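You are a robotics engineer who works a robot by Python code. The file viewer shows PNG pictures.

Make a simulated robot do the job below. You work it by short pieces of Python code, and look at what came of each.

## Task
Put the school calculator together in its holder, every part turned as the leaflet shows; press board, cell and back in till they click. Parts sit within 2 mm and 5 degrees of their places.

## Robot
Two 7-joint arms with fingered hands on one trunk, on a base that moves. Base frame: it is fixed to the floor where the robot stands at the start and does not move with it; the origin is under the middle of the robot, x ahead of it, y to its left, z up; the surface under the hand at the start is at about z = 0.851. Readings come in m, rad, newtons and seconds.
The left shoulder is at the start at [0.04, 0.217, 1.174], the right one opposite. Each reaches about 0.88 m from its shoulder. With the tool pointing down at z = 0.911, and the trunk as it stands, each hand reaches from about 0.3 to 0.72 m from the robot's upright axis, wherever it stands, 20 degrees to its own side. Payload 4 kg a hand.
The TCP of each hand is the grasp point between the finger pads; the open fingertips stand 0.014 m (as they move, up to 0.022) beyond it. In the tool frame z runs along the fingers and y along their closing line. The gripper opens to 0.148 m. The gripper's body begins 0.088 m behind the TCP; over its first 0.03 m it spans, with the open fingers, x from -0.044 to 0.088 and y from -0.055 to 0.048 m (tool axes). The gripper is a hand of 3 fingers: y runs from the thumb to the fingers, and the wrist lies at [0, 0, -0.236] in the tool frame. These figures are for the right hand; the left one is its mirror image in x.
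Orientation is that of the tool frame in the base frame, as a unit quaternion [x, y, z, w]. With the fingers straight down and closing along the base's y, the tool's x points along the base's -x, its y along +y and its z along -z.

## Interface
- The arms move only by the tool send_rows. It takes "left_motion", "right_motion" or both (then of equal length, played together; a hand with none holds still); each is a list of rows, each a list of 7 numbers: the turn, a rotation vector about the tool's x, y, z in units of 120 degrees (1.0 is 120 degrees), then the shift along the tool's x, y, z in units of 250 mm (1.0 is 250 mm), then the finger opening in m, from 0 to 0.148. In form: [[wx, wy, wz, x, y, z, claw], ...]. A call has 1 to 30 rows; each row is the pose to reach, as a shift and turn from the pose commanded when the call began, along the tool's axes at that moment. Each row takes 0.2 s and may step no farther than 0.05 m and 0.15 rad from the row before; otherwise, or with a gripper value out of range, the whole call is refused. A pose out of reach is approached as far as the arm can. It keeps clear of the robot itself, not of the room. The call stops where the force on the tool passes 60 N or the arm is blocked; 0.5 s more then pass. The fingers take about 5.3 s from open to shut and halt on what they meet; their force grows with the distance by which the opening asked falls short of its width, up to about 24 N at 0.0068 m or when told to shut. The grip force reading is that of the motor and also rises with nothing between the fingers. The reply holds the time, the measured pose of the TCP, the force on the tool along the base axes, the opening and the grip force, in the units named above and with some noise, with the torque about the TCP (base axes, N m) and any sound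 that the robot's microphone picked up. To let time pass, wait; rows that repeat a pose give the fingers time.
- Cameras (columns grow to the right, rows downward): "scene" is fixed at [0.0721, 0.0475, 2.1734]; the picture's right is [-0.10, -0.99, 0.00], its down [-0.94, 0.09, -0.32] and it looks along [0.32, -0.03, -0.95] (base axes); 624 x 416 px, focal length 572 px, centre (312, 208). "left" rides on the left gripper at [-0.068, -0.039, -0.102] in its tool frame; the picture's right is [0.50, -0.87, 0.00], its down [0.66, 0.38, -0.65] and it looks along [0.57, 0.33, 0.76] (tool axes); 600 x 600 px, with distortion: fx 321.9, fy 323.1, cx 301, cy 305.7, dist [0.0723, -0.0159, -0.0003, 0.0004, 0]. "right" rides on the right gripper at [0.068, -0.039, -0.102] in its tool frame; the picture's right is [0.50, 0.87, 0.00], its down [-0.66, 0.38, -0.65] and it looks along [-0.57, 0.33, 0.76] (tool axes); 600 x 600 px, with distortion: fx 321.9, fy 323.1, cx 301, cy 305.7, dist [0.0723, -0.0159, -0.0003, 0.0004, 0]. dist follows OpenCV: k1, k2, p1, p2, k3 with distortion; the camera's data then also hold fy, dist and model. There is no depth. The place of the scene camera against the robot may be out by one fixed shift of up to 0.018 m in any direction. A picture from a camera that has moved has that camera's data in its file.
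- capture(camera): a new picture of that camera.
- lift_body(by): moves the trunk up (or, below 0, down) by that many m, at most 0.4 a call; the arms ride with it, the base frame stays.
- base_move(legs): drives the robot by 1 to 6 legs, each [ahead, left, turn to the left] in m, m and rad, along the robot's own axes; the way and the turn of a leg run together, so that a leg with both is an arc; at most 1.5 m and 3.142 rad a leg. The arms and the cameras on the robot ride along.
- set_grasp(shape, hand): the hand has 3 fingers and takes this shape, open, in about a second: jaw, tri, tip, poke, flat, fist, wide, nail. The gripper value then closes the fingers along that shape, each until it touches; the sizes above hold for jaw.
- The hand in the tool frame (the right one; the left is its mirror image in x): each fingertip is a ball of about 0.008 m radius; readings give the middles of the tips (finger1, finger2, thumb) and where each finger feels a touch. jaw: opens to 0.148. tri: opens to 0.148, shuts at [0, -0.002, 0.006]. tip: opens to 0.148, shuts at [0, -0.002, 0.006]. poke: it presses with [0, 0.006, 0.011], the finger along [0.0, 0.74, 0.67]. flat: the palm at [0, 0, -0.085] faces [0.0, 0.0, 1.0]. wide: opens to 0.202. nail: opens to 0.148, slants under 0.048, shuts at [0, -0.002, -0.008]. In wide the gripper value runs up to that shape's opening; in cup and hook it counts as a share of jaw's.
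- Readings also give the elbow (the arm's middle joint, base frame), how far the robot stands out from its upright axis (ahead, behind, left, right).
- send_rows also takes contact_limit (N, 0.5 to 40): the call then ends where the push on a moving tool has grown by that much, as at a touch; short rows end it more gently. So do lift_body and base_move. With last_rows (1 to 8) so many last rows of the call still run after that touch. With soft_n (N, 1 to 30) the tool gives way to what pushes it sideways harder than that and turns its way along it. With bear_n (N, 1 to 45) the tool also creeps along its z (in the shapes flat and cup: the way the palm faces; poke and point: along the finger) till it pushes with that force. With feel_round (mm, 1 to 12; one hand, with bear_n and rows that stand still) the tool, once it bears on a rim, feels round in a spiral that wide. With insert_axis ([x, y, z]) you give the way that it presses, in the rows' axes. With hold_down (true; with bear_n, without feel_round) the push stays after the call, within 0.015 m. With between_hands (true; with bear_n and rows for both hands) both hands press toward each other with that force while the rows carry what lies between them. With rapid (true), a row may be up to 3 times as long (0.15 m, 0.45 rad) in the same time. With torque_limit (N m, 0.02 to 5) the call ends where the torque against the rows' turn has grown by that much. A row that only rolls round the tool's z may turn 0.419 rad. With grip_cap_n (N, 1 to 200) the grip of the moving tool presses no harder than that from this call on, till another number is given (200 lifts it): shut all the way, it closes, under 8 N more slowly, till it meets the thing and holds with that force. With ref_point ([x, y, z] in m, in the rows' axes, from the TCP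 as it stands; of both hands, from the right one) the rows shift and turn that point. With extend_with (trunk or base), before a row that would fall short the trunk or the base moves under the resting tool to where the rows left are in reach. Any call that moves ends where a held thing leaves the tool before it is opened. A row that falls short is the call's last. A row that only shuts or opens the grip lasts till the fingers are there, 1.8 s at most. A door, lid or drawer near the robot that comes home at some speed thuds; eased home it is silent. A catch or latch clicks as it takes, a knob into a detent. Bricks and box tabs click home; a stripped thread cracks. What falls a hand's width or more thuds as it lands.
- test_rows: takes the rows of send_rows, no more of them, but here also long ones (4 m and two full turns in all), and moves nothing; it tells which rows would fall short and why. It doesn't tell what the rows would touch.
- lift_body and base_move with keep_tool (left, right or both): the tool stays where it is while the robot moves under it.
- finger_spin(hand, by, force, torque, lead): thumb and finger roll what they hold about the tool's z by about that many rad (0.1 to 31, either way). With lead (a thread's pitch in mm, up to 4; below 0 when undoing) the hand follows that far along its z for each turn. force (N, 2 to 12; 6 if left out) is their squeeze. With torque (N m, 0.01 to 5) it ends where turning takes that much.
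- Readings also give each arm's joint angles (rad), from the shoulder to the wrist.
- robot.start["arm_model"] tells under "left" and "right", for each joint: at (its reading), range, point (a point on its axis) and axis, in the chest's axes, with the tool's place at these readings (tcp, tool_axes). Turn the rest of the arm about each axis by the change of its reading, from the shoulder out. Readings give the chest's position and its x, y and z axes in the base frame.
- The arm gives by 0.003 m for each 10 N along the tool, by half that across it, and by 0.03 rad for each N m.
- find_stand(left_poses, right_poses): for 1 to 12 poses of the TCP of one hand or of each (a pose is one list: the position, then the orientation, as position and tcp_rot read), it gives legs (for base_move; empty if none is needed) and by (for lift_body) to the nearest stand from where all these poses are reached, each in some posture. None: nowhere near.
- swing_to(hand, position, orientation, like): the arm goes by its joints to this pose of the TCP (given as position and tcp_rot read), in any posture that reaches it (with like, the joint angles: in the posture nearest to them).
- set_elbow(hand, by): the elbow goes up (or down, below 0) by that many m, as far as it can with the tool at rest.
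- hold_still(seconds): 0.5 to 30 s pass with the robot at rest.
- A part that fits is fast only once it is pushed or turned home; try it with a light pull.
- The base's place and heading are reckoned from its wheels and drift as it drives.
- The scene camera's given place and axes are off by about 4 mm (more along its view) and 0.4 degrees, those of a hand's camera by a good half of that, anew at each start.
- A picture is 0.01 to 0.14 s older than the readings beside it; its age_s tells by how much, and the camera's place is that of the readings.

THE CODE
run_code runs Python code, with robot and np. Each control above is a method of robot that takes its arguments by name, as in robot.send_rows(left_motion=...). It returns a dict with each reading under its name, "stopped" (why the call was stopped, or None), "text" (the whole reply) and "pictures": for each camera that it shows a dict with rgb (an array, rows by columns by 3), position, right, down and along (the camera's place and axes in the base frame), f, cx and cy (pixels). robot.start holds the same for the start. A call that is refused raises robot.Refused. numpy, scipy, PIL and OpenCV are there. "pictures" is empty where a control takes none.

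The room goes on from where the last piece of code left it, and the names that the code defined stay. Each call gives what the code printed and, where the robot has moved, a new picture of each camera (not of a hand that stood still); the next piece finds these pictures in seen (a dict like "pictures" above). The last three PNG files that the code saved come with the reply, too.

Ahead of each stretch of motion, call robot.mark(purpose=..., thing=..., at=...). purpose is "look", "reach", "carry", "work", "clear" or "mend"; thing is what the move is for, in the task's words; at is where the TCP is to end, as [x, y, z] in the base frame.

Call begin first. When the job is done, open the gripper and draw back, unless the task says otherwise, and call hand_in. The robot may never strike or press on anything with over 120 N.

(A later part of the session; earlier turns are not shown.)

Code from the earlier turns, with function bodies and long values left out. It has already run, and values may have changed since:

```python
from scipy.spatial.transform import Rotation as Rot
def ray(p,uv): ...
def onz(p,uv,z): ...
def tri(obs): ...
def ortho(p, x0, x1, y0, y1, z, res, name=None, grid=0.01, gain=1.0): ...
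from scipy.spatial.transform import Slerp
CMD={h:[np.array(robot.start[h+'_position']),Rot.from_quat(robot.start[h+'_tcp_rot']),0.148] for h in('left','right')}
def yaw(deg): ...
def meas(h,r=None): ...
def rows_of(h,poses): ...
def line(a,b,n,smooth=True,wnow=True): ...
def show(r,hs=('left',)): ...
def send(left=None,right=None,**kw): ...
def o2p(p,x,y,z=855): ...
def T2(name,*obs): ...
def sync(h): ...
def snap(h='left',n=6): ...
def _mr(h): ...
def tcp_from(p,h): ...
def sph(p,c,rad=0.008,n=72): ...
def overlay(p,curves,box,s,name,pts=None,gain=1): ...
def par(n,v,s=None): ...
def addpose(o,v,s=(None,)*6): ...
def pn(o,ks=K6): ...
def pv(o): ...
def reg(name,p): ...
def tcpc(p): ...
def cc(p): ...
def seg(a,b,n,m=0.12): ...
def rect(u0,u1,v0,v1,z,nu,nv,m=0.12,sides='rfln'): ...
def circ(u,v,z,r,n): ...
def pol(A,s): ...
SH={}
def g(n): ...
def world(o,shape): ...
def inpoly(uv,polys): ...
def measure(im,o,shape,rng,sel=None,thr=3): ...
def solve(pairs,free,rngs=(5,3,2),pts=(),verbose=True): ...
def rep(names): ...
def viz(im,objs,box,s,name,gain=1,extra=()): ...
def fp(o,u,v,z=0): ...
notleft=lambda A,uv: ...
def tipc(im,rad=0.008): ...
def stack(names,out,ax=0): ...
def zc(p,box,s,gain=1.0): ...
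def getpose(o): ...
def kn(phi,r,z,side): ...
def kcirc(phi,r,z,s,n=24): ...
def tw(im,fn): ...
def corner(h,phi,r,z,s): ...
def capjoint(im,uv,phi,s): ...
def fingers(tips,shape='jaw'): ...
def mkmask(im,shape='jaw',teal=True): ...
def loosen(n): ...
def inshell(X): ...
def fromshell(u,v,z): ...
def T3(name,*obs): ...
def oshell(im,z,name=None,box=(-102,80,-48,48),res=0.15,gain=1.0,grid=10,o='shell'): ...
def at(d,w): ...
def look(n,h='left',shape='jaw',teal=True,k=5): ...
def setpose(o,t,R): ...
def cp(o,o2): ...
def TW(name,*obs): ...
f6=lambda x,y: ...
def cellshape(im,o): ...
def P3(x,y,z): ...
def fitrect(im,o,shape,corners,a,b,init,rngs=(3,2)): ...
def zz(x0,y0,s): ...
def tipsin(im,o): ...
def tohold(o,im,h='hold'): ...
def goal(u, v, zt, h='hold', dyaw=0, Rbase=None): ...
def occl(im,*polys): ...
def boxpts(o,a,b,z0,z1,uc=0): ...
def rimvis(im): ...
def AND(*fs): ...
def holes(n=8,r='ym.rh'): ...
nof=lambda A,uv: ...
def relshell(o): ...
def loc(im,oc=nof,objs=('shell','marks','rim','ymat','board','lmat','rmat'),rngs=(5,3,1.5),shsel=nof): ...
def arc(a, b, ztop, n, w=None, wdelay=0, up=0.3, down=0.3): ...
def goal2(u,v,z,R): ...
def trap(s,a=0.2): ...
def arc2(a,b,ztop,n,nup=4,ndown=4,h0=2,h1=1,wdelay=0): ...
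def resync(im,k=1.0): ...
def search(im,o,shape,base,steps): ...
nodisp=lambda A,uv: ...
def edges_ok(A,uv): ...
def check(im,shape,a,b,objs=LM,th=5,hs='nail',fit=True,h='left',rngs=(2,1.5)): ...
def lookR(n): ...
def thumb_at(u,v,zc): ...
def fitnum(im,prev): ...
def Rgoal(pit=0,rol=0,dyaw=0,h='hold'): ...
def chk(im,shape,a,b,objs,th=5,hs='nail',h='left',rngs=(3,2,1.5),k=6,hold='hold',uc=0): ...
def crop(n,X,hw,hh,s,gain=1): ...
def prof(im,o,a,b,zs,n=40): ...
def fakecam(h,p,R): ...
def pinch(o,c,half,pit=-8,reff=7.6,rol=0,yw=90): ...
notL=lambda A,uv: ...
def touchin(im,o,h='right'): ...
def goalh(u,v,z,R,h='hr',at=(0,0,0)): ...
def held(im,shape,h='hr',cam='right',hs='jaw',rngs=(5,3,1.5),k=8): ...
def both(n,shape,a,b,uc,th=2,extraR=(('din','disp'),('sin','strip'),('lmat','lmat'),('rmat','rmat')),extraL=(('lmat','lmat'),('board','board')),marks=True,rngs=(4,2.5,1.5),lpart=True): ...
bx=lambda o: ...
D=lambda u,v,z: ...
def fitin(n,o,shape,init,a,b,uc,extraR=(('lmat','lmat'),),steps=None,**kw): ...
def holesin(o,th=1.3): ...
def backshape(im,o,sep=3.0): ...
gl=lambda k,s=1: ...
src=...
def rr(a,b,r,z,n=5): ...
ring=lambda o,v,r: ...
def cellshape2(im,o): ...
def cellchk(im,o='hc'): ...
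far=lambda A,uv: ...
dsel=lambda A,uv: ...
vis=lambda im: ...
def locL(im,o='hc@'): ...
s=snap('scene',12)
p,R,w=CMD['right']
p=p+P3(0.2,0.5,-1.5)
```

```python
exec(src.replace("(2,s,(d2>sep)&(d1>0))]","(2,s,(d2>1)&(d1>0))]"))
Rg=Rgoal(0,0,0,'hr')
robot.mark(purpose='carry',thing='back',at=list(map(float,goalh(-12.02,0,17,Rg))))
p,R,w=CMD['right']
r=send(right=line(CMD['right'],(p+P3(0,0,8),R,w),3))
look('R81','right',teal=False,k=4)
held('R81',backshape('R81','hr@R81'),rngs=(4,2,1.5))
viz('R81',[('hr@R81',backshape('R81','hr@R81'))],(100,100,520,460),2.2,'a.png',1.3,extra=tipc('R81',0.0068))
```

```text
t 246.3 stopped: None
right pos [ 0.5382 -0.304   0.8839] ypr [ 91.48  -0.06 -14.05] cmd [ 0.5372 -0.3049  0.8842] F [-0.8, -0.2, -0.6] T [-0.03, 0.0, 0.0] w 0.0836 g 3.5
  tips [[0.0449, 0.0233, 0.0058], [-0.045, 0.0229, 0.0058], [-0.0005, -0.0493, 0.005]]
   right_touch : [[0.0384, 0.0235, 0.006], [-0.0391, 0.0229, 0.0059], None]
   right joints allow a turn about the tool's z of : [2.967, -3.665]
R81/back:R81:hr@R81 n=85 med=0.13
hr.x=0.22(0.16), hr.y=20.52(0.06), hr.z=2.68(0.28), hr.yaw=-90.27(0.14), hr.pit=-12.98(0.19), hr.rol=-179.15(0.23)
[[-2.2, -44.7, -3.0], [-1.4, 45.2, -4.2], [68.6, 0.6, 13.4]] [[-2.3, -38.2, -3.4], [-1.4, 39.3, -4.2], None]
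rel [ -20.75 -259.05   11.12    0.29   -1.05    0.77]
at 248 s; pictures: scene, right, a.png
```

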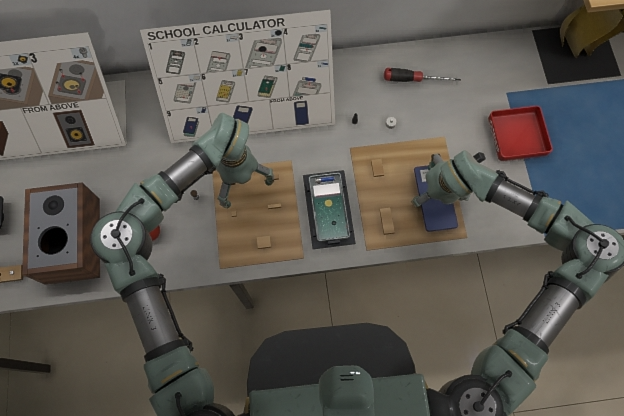

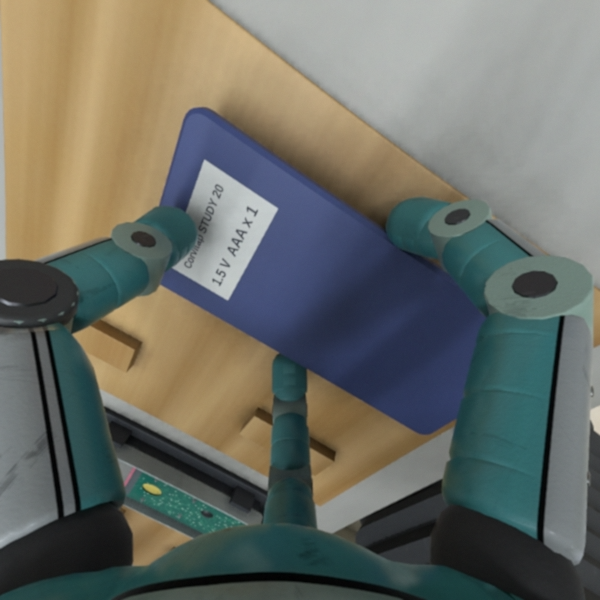

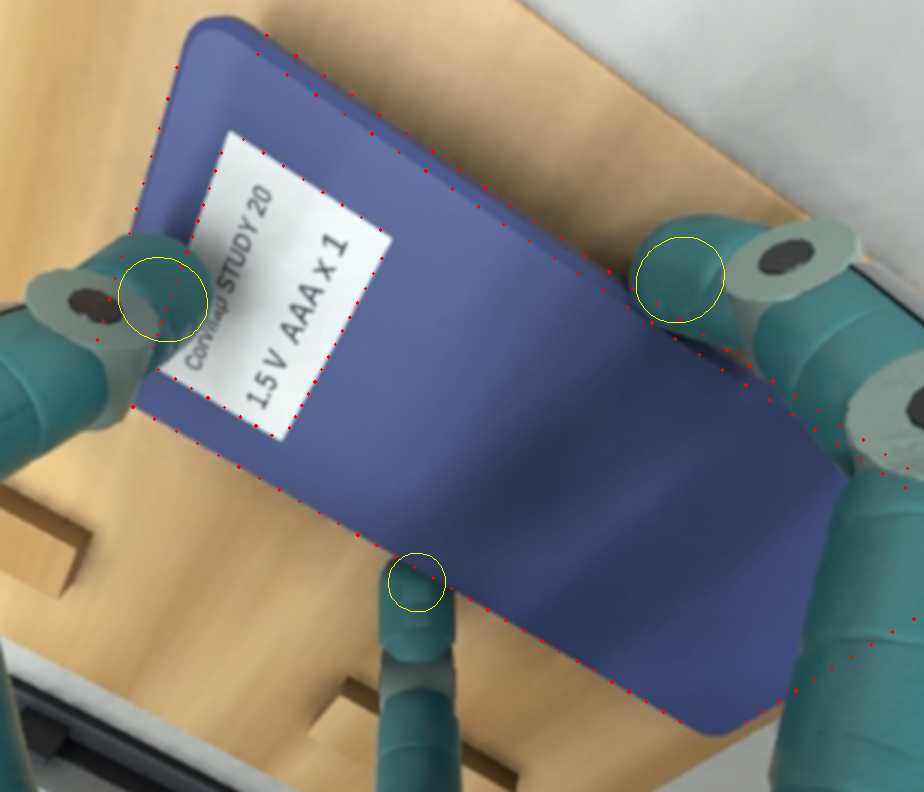

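```python
resync('R81',0.5)
Rg=Rgoal(0,0.3,0,'hr'); pg=goalh(-12.02,0,23,Rg); print(pg)
r=send(right=arc2(CMD['right'],(pg,Rg,0.076),pg[2]+0.013,17,nup=5,ndown=4,h0=1,h1=2))
look('R82','right',teal=False,k=4)
held('R82',backshape('R82','hr@R82'),rngs=(4,2,1.5)); look('L82','left',teal=False,k=10)
viz('R82',[('hr@R82',backshape('R82','hr@R82')),('shell','rim'),('lmat','lmat')],(0,0,600,560),2,'a.png',1.3)
viz('L82',[('hr@R82',backshape('L82','hr@R82')),('shell','rim')],(110,350,380,510),5,'b.png',1.3)
```

```text
[ 0.5404 -0.0448  0.8949]
t 255.0 stopped: None
right pos [ 0.5395 -0.0451  0.8948] ypr [ 91.48   0.58 -12.91] cmd [ 0.5404 -0.0448  0.8949] F [0.4, 0.1, -0.3] T [0.01, -0.02, 0.01] w 0.0836 g 3.7
  tips [[0.0449, 0.0233, 0.0058], [-0.045, 0.0229, 0.0058], [-0.0005, -0.0493, 0.005]]
   right_touch : [[0.0389, 0.022, 0.0062], [-0.038, 0.0228, 0.006], None]
   right joints allow a turn about the tool's z of : [2.443, -4.014]
R82/back:R82:hr@R82 n=82 med=0.45
hr.x=-0.81(0.21), hr.y=20.85(0.07), hr.z=4.38(0.34), hr.yaw=-89.57(0.22), hr.pit=-10.63(0.28), hr.rol=-175.81(0.32)
[[-1.8, -45.7, 1.6], [-2.1, 43.9, -5.1], [69.1, 1.1, 12.3]] [[-0.5, -39.8, 1.0], [-1.9, 36.9, -4.7], None]
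rel [-12.62   0.61  20.66  -0.42  -2.21   3.67]
at 259 s; pictures: scene, right, a.png, b.png
```

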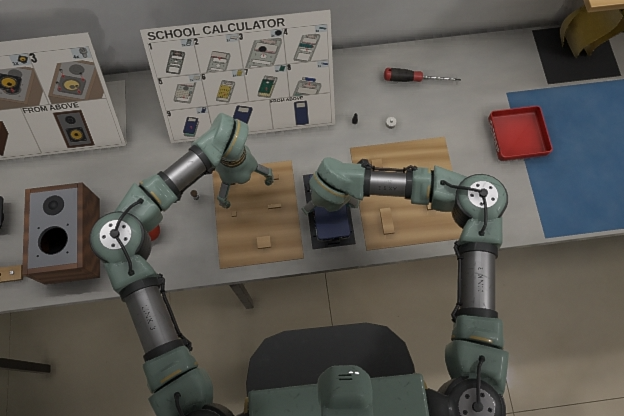

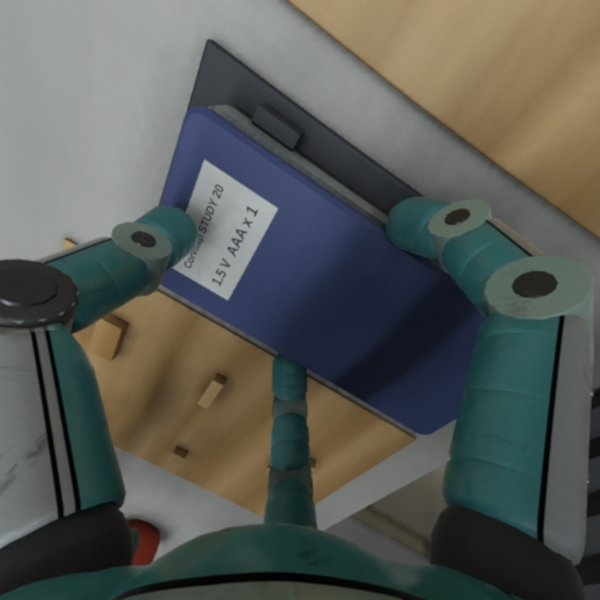

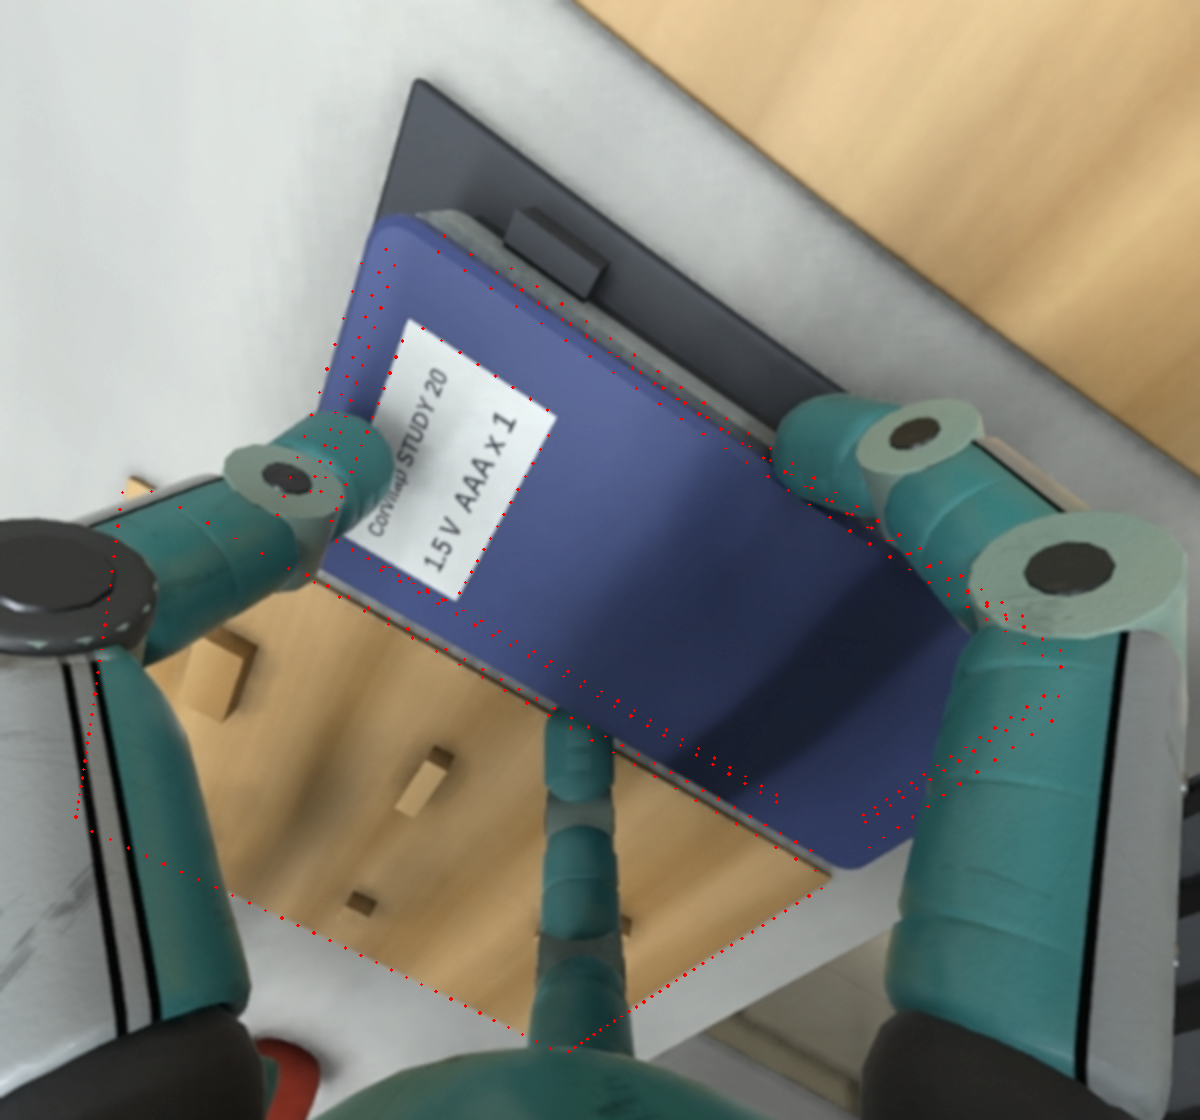

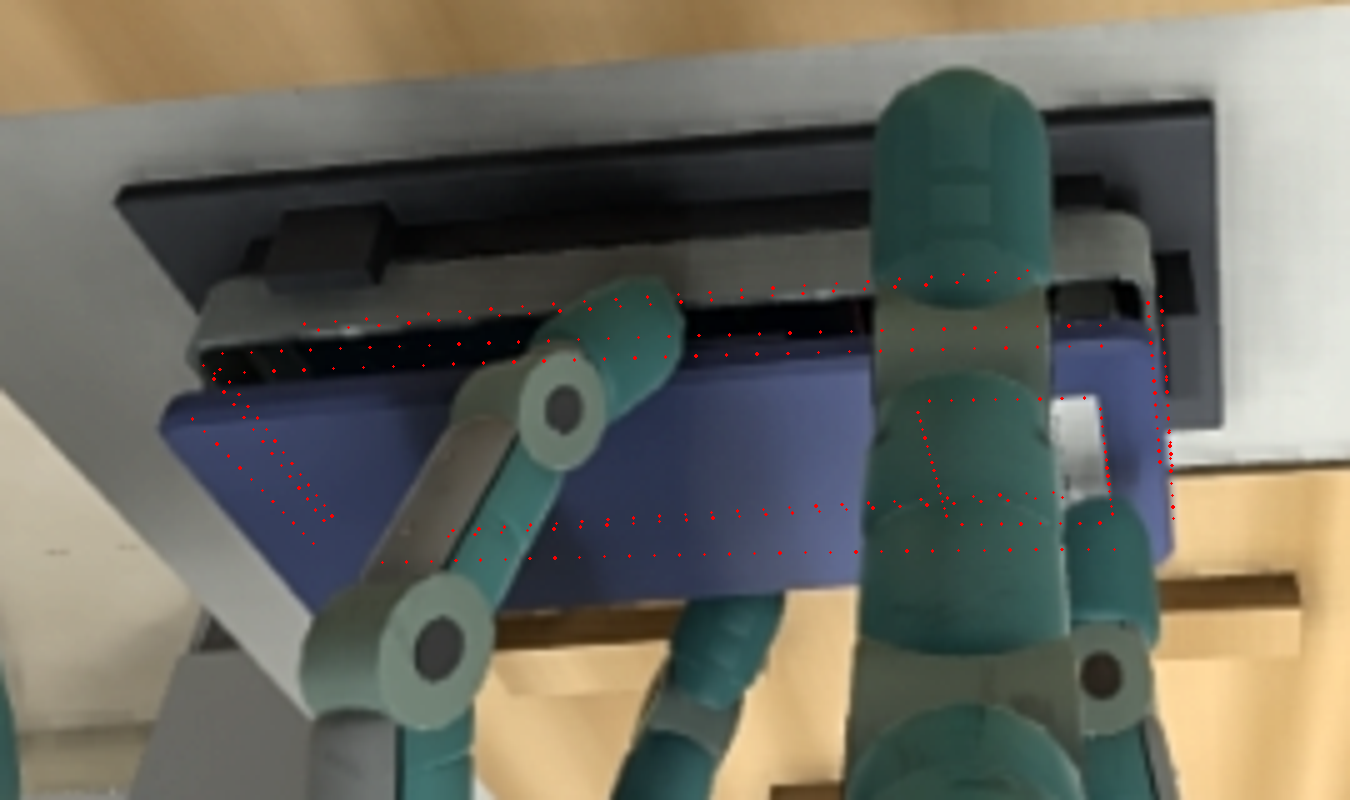

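```python
HR81=(np.array([0.22,20.52,2.68])/1000,Rot.from_euler('ZYX',[-90.27,-12.98,-179.15],degrees=True)); setpose('hr',*HR81)
for k,v in(('u0',-106),('u1',82),('v0',-50.5),('v1',50.5)): par('hp.'+k,v)
par('hp.z',-11,1); par('hp.zb',-13.7,1)
def plateshape(im):
    c=inshell(cc(im)['position']); key='plate:'+im
    zs={'r':c[1]<g('hp.v0'),'l':c[1]>g('hp.v1'),'n':c[0]<g('hp.u0'),'f':c[0]>g('hp.u1')}
    SH[key]=lambda: pol(np.vstack([rect(g('hp.u0'),g('hp.u1'),g('hp.v0'),g('hp.v1'),g('hp.zb') if b else g('hp.z'),30,20,0.04,s) for s,b in zs.items()]),-1); return key
shbox=boxpts('shell',83.3,39.1,-3,10,-12)
def pp(im,*more): return (im,'shell',plateshape(im),occl(im,shbox,*more))
ims=['R51','R56','R59','R69','R70','R50','L48','L50','L74','L77','L79','L71','R60']
for it,rg in enumerate(((6,3),(2,1.5))): solve([pp(n) for n in ims],['hp.'+k for k in('u0','u1','v0','v1','z','zb')],rngs=rg,verbose=it==1)
rep(['hp.'+k for k in('u0','u1','v0','v1','z','zb')])
def lidfit(n,rngs=(2,1.5),o=None):
    Rn_,Ln='R%s'%n,'L%s'%n; H='hr@'+Rn_; bx=boxpts(H,83.2,39.1,-5.3,0)
    A=[pp(Rn_,bx),(Rn_,'lmat','lmat',AND(occl(Rn_,bx),lambda A,uv:A[:,1]>-99))]
    B=[pp(Ln,bx),(Ln,'lmat','lmat'),(Ln,'shell','rim',AND(occl(Ln,bx),edges_ok,lambda A,uv:A[:,1]<38))]
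    solve(A,pn(Rn_),rngs=(4,2)); solve(B,pn(Ln),rngs=(4,2)); print('prior hold',relshell(H))
    solve(A+B+[(Rn_,H,backshape(Rn_,H)),(Ln,H,backshape(Ln,H))],pn(Rn_)+pn(Ln)+pn('hr'),rngs=rngs); rep(pn('hr')); rep(pn(Rn_)); print('both',relshell(H),tipsin(Rn_,H).tolist())
    viz(Rn_,[(H,backshape(Rn_,H)),('shell','plate:'+Rn_)],(100,20,520,460),2.6,'a.png',1.3)
    viz(Ln,[(H,backshape(Ln,H)),('shell','plate:'+Ln)],(110,350,380,510),5,'b.png',1.5)
lidfit(82)
```

```text
R51/plate:R51 n=20 med=0.16; R56/plate:R56 n=34 med=0.14; R59/plate:R59 n=35 med=0.14; R69/plate:R69 n=23 med=0.17; R70/plate:R70 n=33 med=0.23; R50/plate:R50 n=54 med=0.28; L48/plate:L48 n=35 med=0.25; L50/plate:L50 n=35 med=0.24; L74/plate:L74 n=35 med=0.12; L77/plate:L77 n=40 med=0.16; L79/plate:L79 n=46 med=0.12; L71/plate:L71 n=36 med=0.13; R60/plate:R60 n=33 med=0.06
hp.u0=-108.04(0.02), hp.u1=83.85(0.02), hp.v0=-51.60(0.02), hp.v1=52.06(0.02), hp.z=-9.71(0.07), hp.zb=-13.36(0.05)
R82/plate:R82 n=21 med=0.06; R82/lmat n=19 med=0.13
L82/plate:L82 n=46 med=0.11; L82/lmat n=76 med=0.24; L82/rim n=16 med=0.31
prior hold [-12.19  -0.42  23.5    0.34   0.18   0.07]
R82/plate:R82 n=21 med=0.11; R82/lmat n=19 med=0.08; L82/plate:L82 n=46 med=0.08; L82/lmat n=76 med=0.21; L82/rim n=15 med=0.29; R82/back:R82:hr@R82 n=86 med=0.09; L82/back:L82:hr@R82 n=64 med=0.13
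hr.x=0.36(0.08), hr.y=20.49(0.05), hr.z=2.36(0.15), hr.yaw=-90.22(0.07), hr.pit=-12.99(0.08), hr.rol=-179.45(0.13)
R82.x=0.34(0.11), R82.y=0.04(0.07), R82.z=1.27(0.19), R82.yaw=0.07(0.06), R82.pit=-0.01(0.07), R82.rol=-0.14(0.06)
both [-12.37  -0.55  23.99   0.26   0.15  -0.25] [[-2.1, -44.6, -3.6], [-1.4, 45.3, -4.3], [68.6, 0.7, 13.1]]
at 259 s; pictures: a.png, b.png
```

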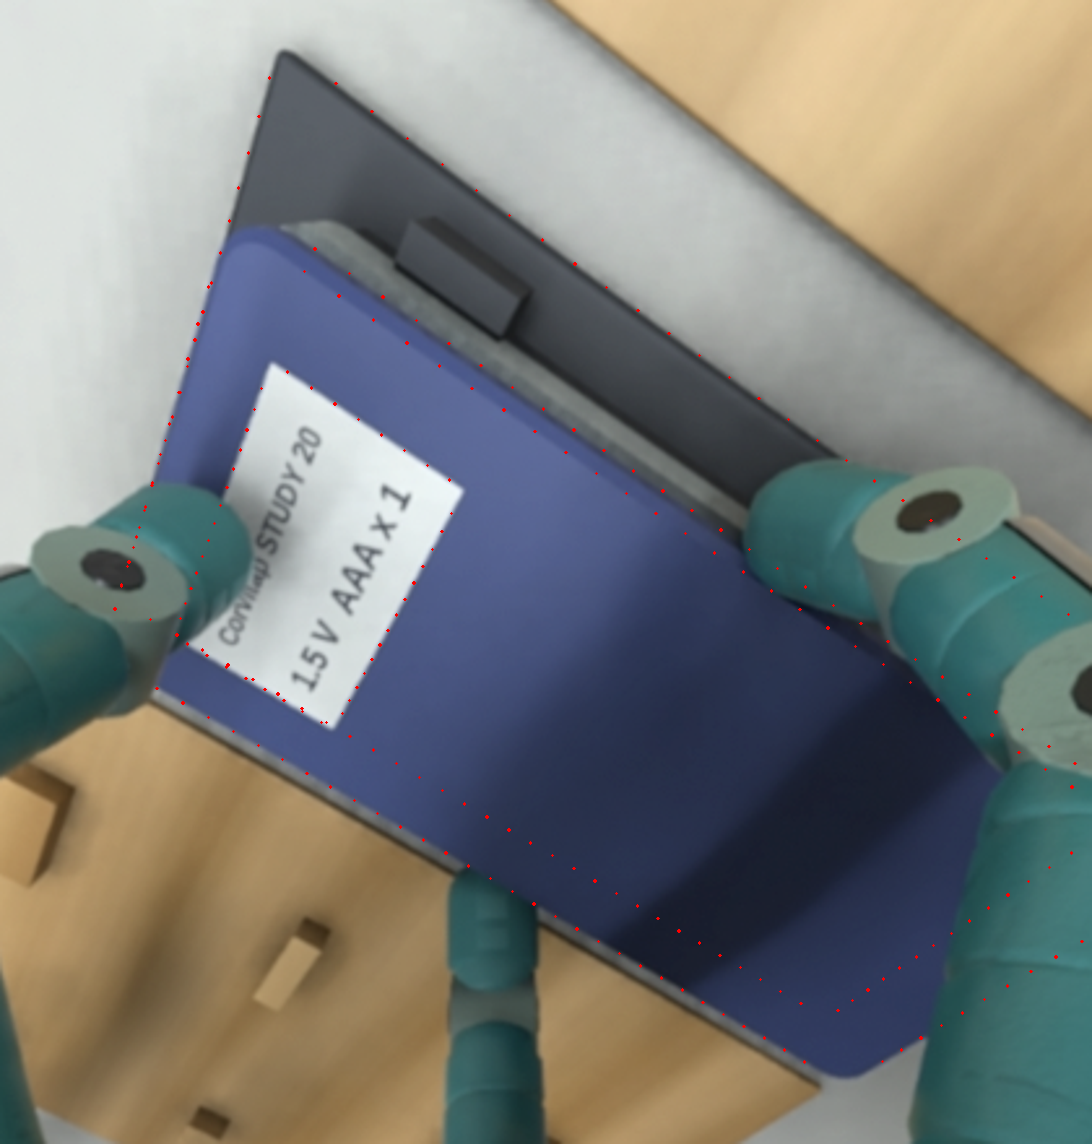

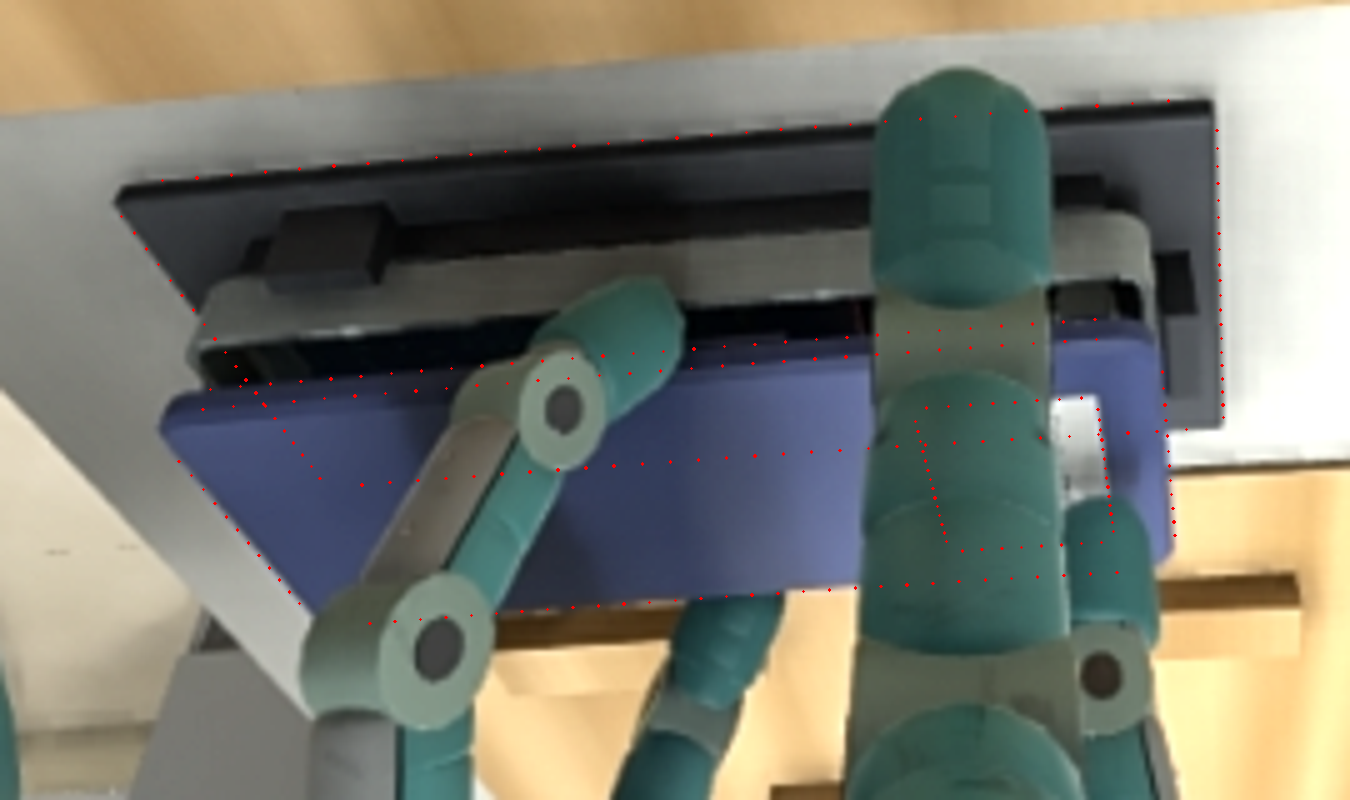

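```python
resync('R82',1.0)
Rg=Rgoal(0,0,0,'hr'); pg=goalh(-11.9,0.1,16.9,Rg)
rows=line(CMD['right'],(pg,Rg,0.076),6)
rows=[(np.array([pg[0],pg[1],q[0][2]]),Rg,q[2]) for q in rows]
r=send(right=rows,contact_limit=1.5)
look('R83','right',teal=False,k=10); look('L83','left',teal=False,k=10)
lidfit(83)
```

```text
t 262.2 stopped: None
right pos [ 0.5414 -0.0445  0.8892] ypr [ 90.95   0.27 -13.32] cmd [ 0.5405 -0.0445  0.8885] F [0.1, -0.6, -0.5] T [0.02, -0.01, -0.03] w 0.0836 g 3.6
  tips [[0.0449, 0.0233, 0.0058], [-0.045, 0.0229, 0.0058], [-0.0005, -0.0493, 0.005]]
   right_touch : [[0.039, 0.0236, 0.0061], [-0.0395, 0.023, 0.0064], None]
   right joints allow a turn about the tool's z of : [2.443, -4.189]
R83/plate:R83 n=21 med=0.06; R83/lmat n=18 med=0.11
L83/plate:L83 n=45 med=0.09; L83/lmat n=76 med=0.21; L83/rim n=0 med=-1.00
prior hold [-11.55   0.28  17.33  -0.27  -0.25   0.1 ]
R83/plate:R83 n=21 med=0.12; R83/lmat n=18 med=0.12; L83/plate:L83 n=45 med=0.08; L83/lmat n=76 med=0.20; L83/rim n=0 med=-1.00; R83/back:R83:hr@R83 n=89 med=0.12; L83/back:L83:hr@R83 n=68 med=0.32
hr.x=0.35(0.09), hr.y=20.58(0.05), hr.z=2.35(0.16), hr.yaw=-90.15(0.08), hr.pit=-12.67(0.09), hr.rol=-179.48(0.14)
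R83.x=-0.42(0.11), R83.y=0.06(0.06), R83.z=0.16(0.20), R83.yaw=0.11(0.06), R83.pit=0.02(0.08), R83.rol=-0.09(0.06)
both [-11.68   0.29  17.18  -0.31  -0.58   0.1 ] [[-2.0, -44.6, -3.6], [-1.4, 45.3, -4.3], [68.8, 0.8, 12.7]]
at 265 s; pictures: scene, right, a.png, b.png
```

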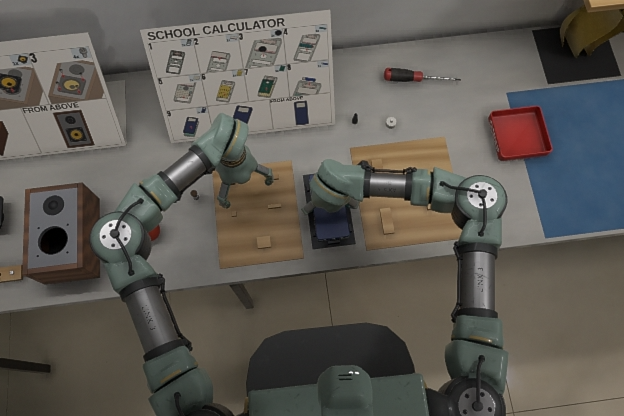

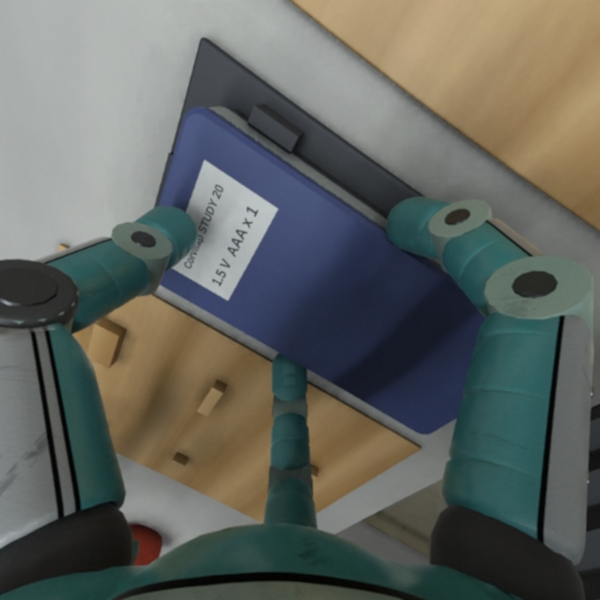

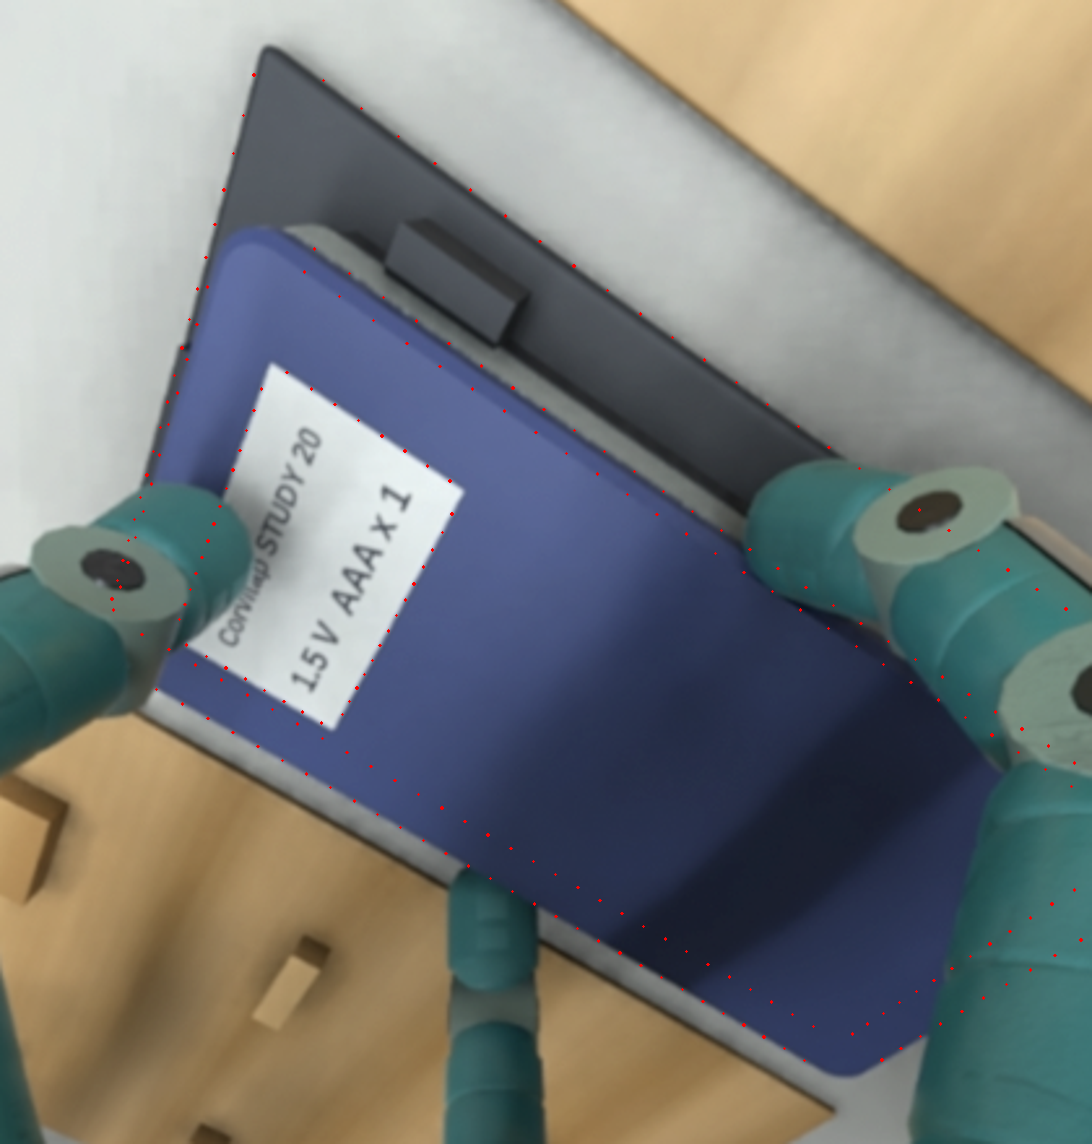

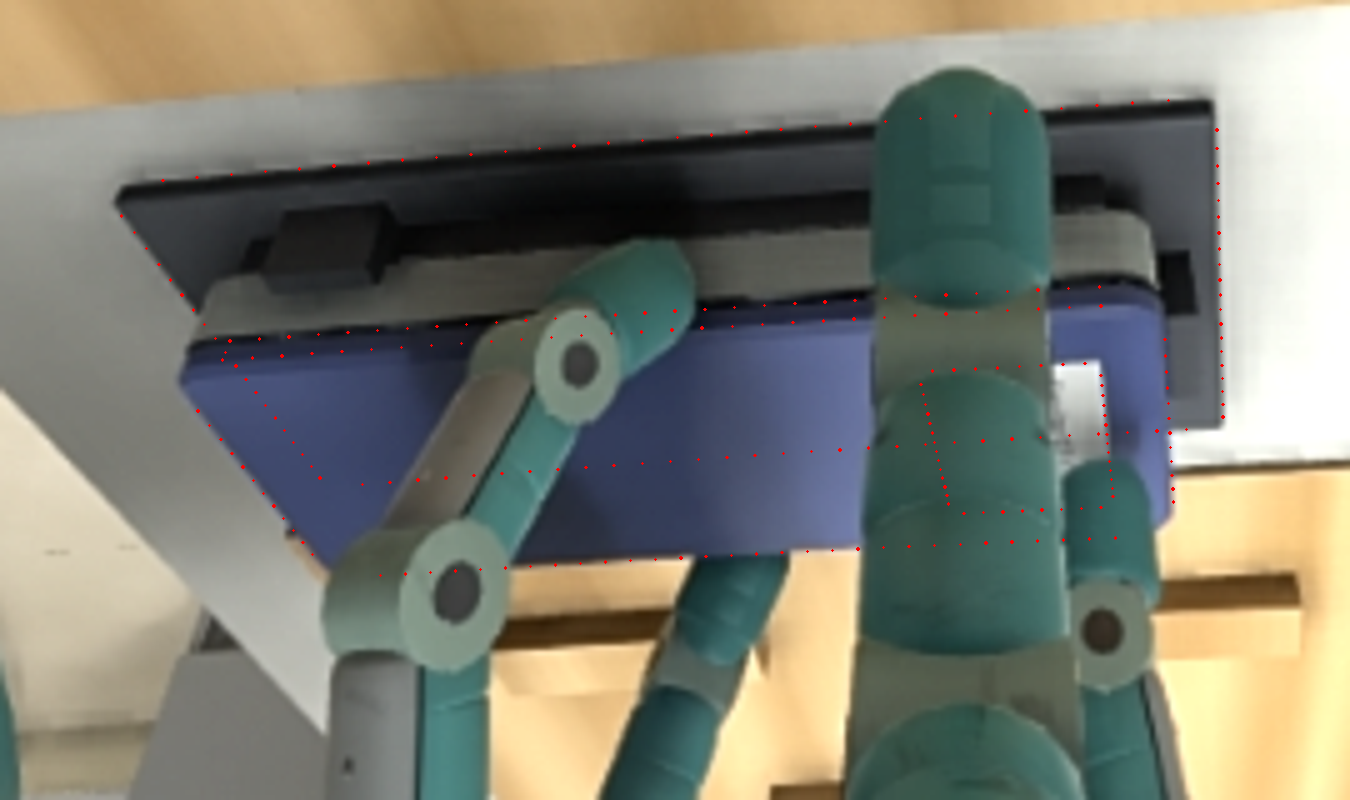

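```python
p,R,w=CMD['right']
robot.mark(purpose='clear',thing='back',at=list(map(float,p+D(2.9,0,0.5))))
r=send(right=[(p+D(1.3,0,0.2),R,0.0855),(p+D(2.3,0,0.4),R,0.089),(p+D(2.8,0,0.5),R,0.0925),(p+D(2.9,0,0.5),R,0.096)])
look('R84','right',teal=False,k=10); look('L84','left',teal=False,k=10)
addpose('kin2',[0]*6); setpose('kin2',fromshell(-12,0.1,16.7),getpose('shell')[1]); tohold('kin2','R84','hr')
search('R84','hr@R84','label','hr',{'x':np.arange(-1.5,1.6,.5),'y':np.arange(-2.5,2.6,.5),'z':[-.75,0,.75]})
lidfit(84)
```

```text
t 266.8 stopped: None
right pos [ 0.5438 -0.0458  0.888 ] ypr [ 90.87   0.26 -13.31] cmd [ 0.5434 -0.0445  0.889 ] F [1.4, 0.3, 0.6] T [0.02, 0.02, 0.01] w 0.0953 g 0.0
  tips [[0.0472, 0.0283, 0.0059], [-0.0481, 0.0281, 0.0059], [-0.0004, -0.0565, 0.0063]]
   right joints allow a turn about the tool's z of : [2.443, -4.014]
search (44, (np.float64(0.0), np.float64(0.0), 0.75))
R84/plate:R84 n=29 med=0.22; R84/lmat n=17 med=0.09
L84/plate:L84 n=45 med=0.09; L84/lmat n=76 med=0.18; L84/rim n=0 med=-1.00
prior hold [-11.82   0.78  16.19   0.15   0.03  -0.17]
R84/plate:R84 n=29 med=0.22; R84/lmat n=17 med=0.12; L84/plate:L84 n=45 med=0.09; L84/lmat n=76 med=0.17; L84/rim n=0 med=-1.00; R84/back:R84:hr@R84 n=102 med=0.08; L84/back:L84:hr@R84 n=76 med=0.25
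hr.x=-0.25(0.08), hr.y=23.28(0.05), hr.z=1.89(0.15), hr.yaw=-90.31(0.07), hr.pit=-13.09(0.09), hr.rol=-179.61(0.13)
R84.x=0.03(0.10), R84.y=0.78(0.06), R84.z=0.13(0.19), R84.yaw=0.15(0.06), R84.pit=0.05(0.07), R84.rol=-0.17(0.06)
both [-12.07   0.57  16.34  -0.16  -0.08  -0.04] [[-4.2, -47.5, -4.8], [-3.5, 47.8, -5.3], [78.7, -0.2, 13.8]]
at 267 s; pictures: scene, right, a.png, b.png
```

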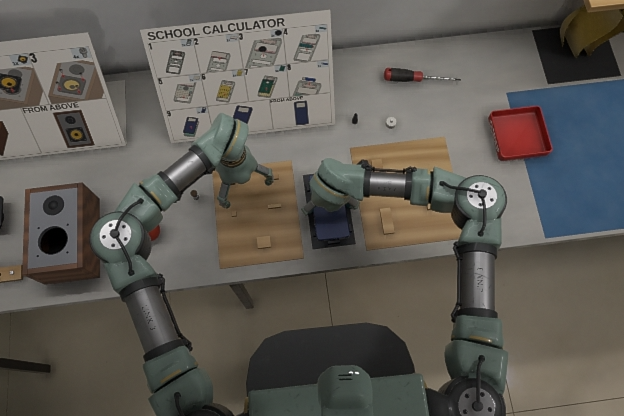

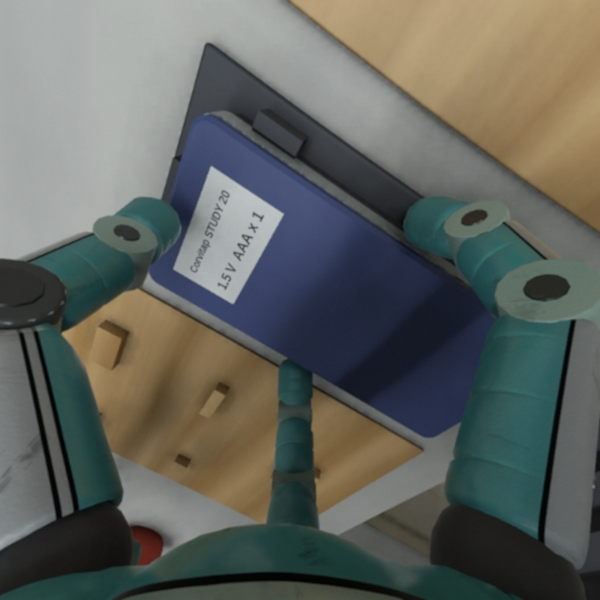

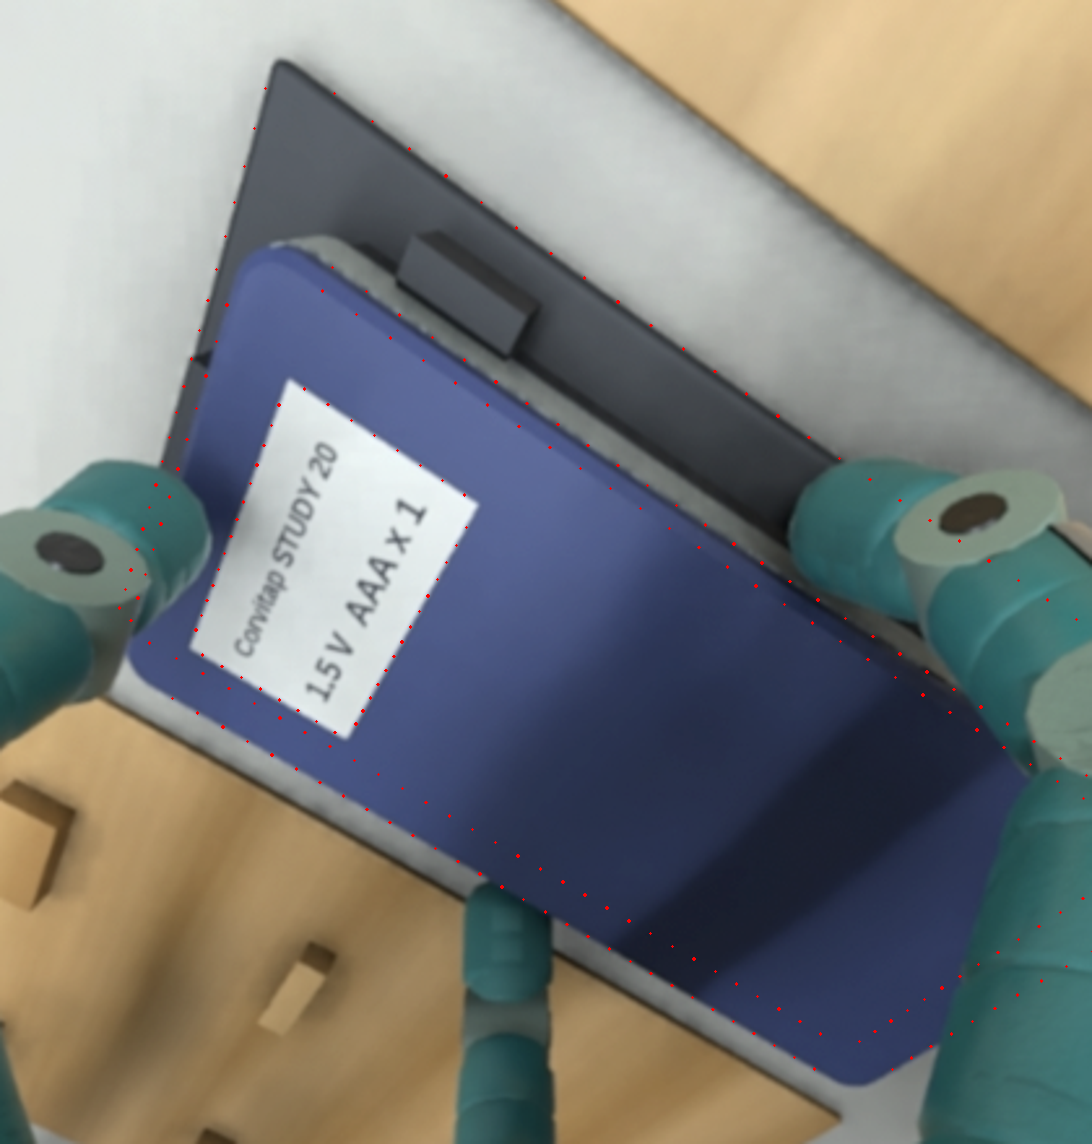

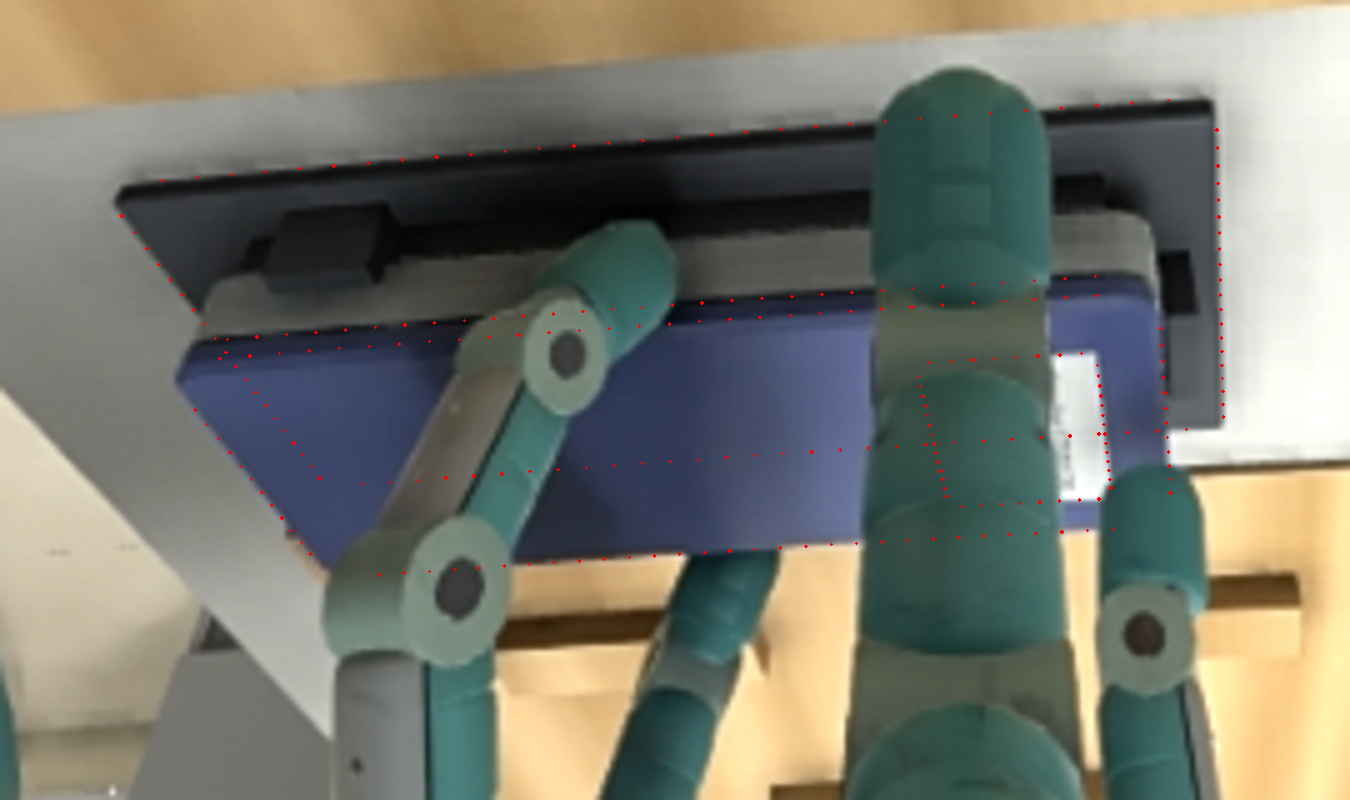

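```python
resync('R84',0.8)
a=CMD['right']; Rp_=getpose('shell')[1]*yaw(90); pg=fromshell(-12,0,16.4+15.2+1.5)
robot.mark(purpose='work',thing='back',at=list(map(float,fromshell(-12,0,30.3))))
sl=Slerp([0,1],Rot.concatenate([a[1],Rp_])); rows=[]; z0=inshell(a[0]+a[1].apply([0,0.028,0.006]))[2]
for i in range(1,15):
    h=trap((i-2)/11,0.3); p=a[0]*(1-h)+pg*h; Ri=sl(min(h,1))
    ztip=z0+(31-z0)*trap(i/4,0.3)+(27.2-31)*trap((i-10)/4,0.3); wi=float(np.clip(0.096-0.028*(i-4)*0.2,0.04,0.096))
    p[2]=fromshell(0,0,ztip)[2]-Ri.apply([0,(wi/2+0.008)/2,0.006])[2]; rows.append((p,Ri,0.096 if i<=3 else 0.04))
r=send(right=rows)
p,R,w=CMD['right']
r=send(right=[(p,R,w)]*8,bear_n=14)
look('R85','right',teal=False,k=10); look('L85','left',teal=False,k=10)
zc(cc('L85'),(110,350,380,510),5,1.5).save('b.png')
```

```text
t 269.8 stopped: None
right pos [ 0.522  -0.0452  0.8981] ypr [91.3  -0.24  0.08] cmd [ 0.521  -0.0455  0.8979] F [0.5, -0.3, -0.6] T [-0.01, 0.01, 0.0] w 0.0397 g 0.1
  tips [[0.0241, 0.0141, 0.0054], [-0.0237, 0.0138, 0.0059], [0.0004, -0.0286, 0.0065]]
   right joints allow a turn about the tool's z of : [2.793, -3.665]
t 271.5 stopped: None
right pos [ 0.5224 -0.0454  0.8942] ypr [91.3  -0.16 -0.  ] cmd [ 0.5224 -0.0454  0.8942] F [-0.8, -1.2, 15.6] T [-0.12, 0.11, 0.0] w 0.039 g 0.1
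  tips [[0.0241, 0.0141, 0.0054], [-0.0237, 0.0138, 0.0059], [0.0004, -0.0286, 0.0065]]
   left_mean force : [0.04, -0.34, 0.16]
   right_mean force : [-0.37, -0.62, 11.75]
   right_touch : [[0.0229, 0.0131, 0.015], [-0.0238, 0.0141, 0.0153], [0.0011, -0.0285, 0.0147]]
   right joints allow a turn about the tool's z of : [2.793, -3.665]
   heard : snap
at 272 s; pictures: scene, right, b.png
```

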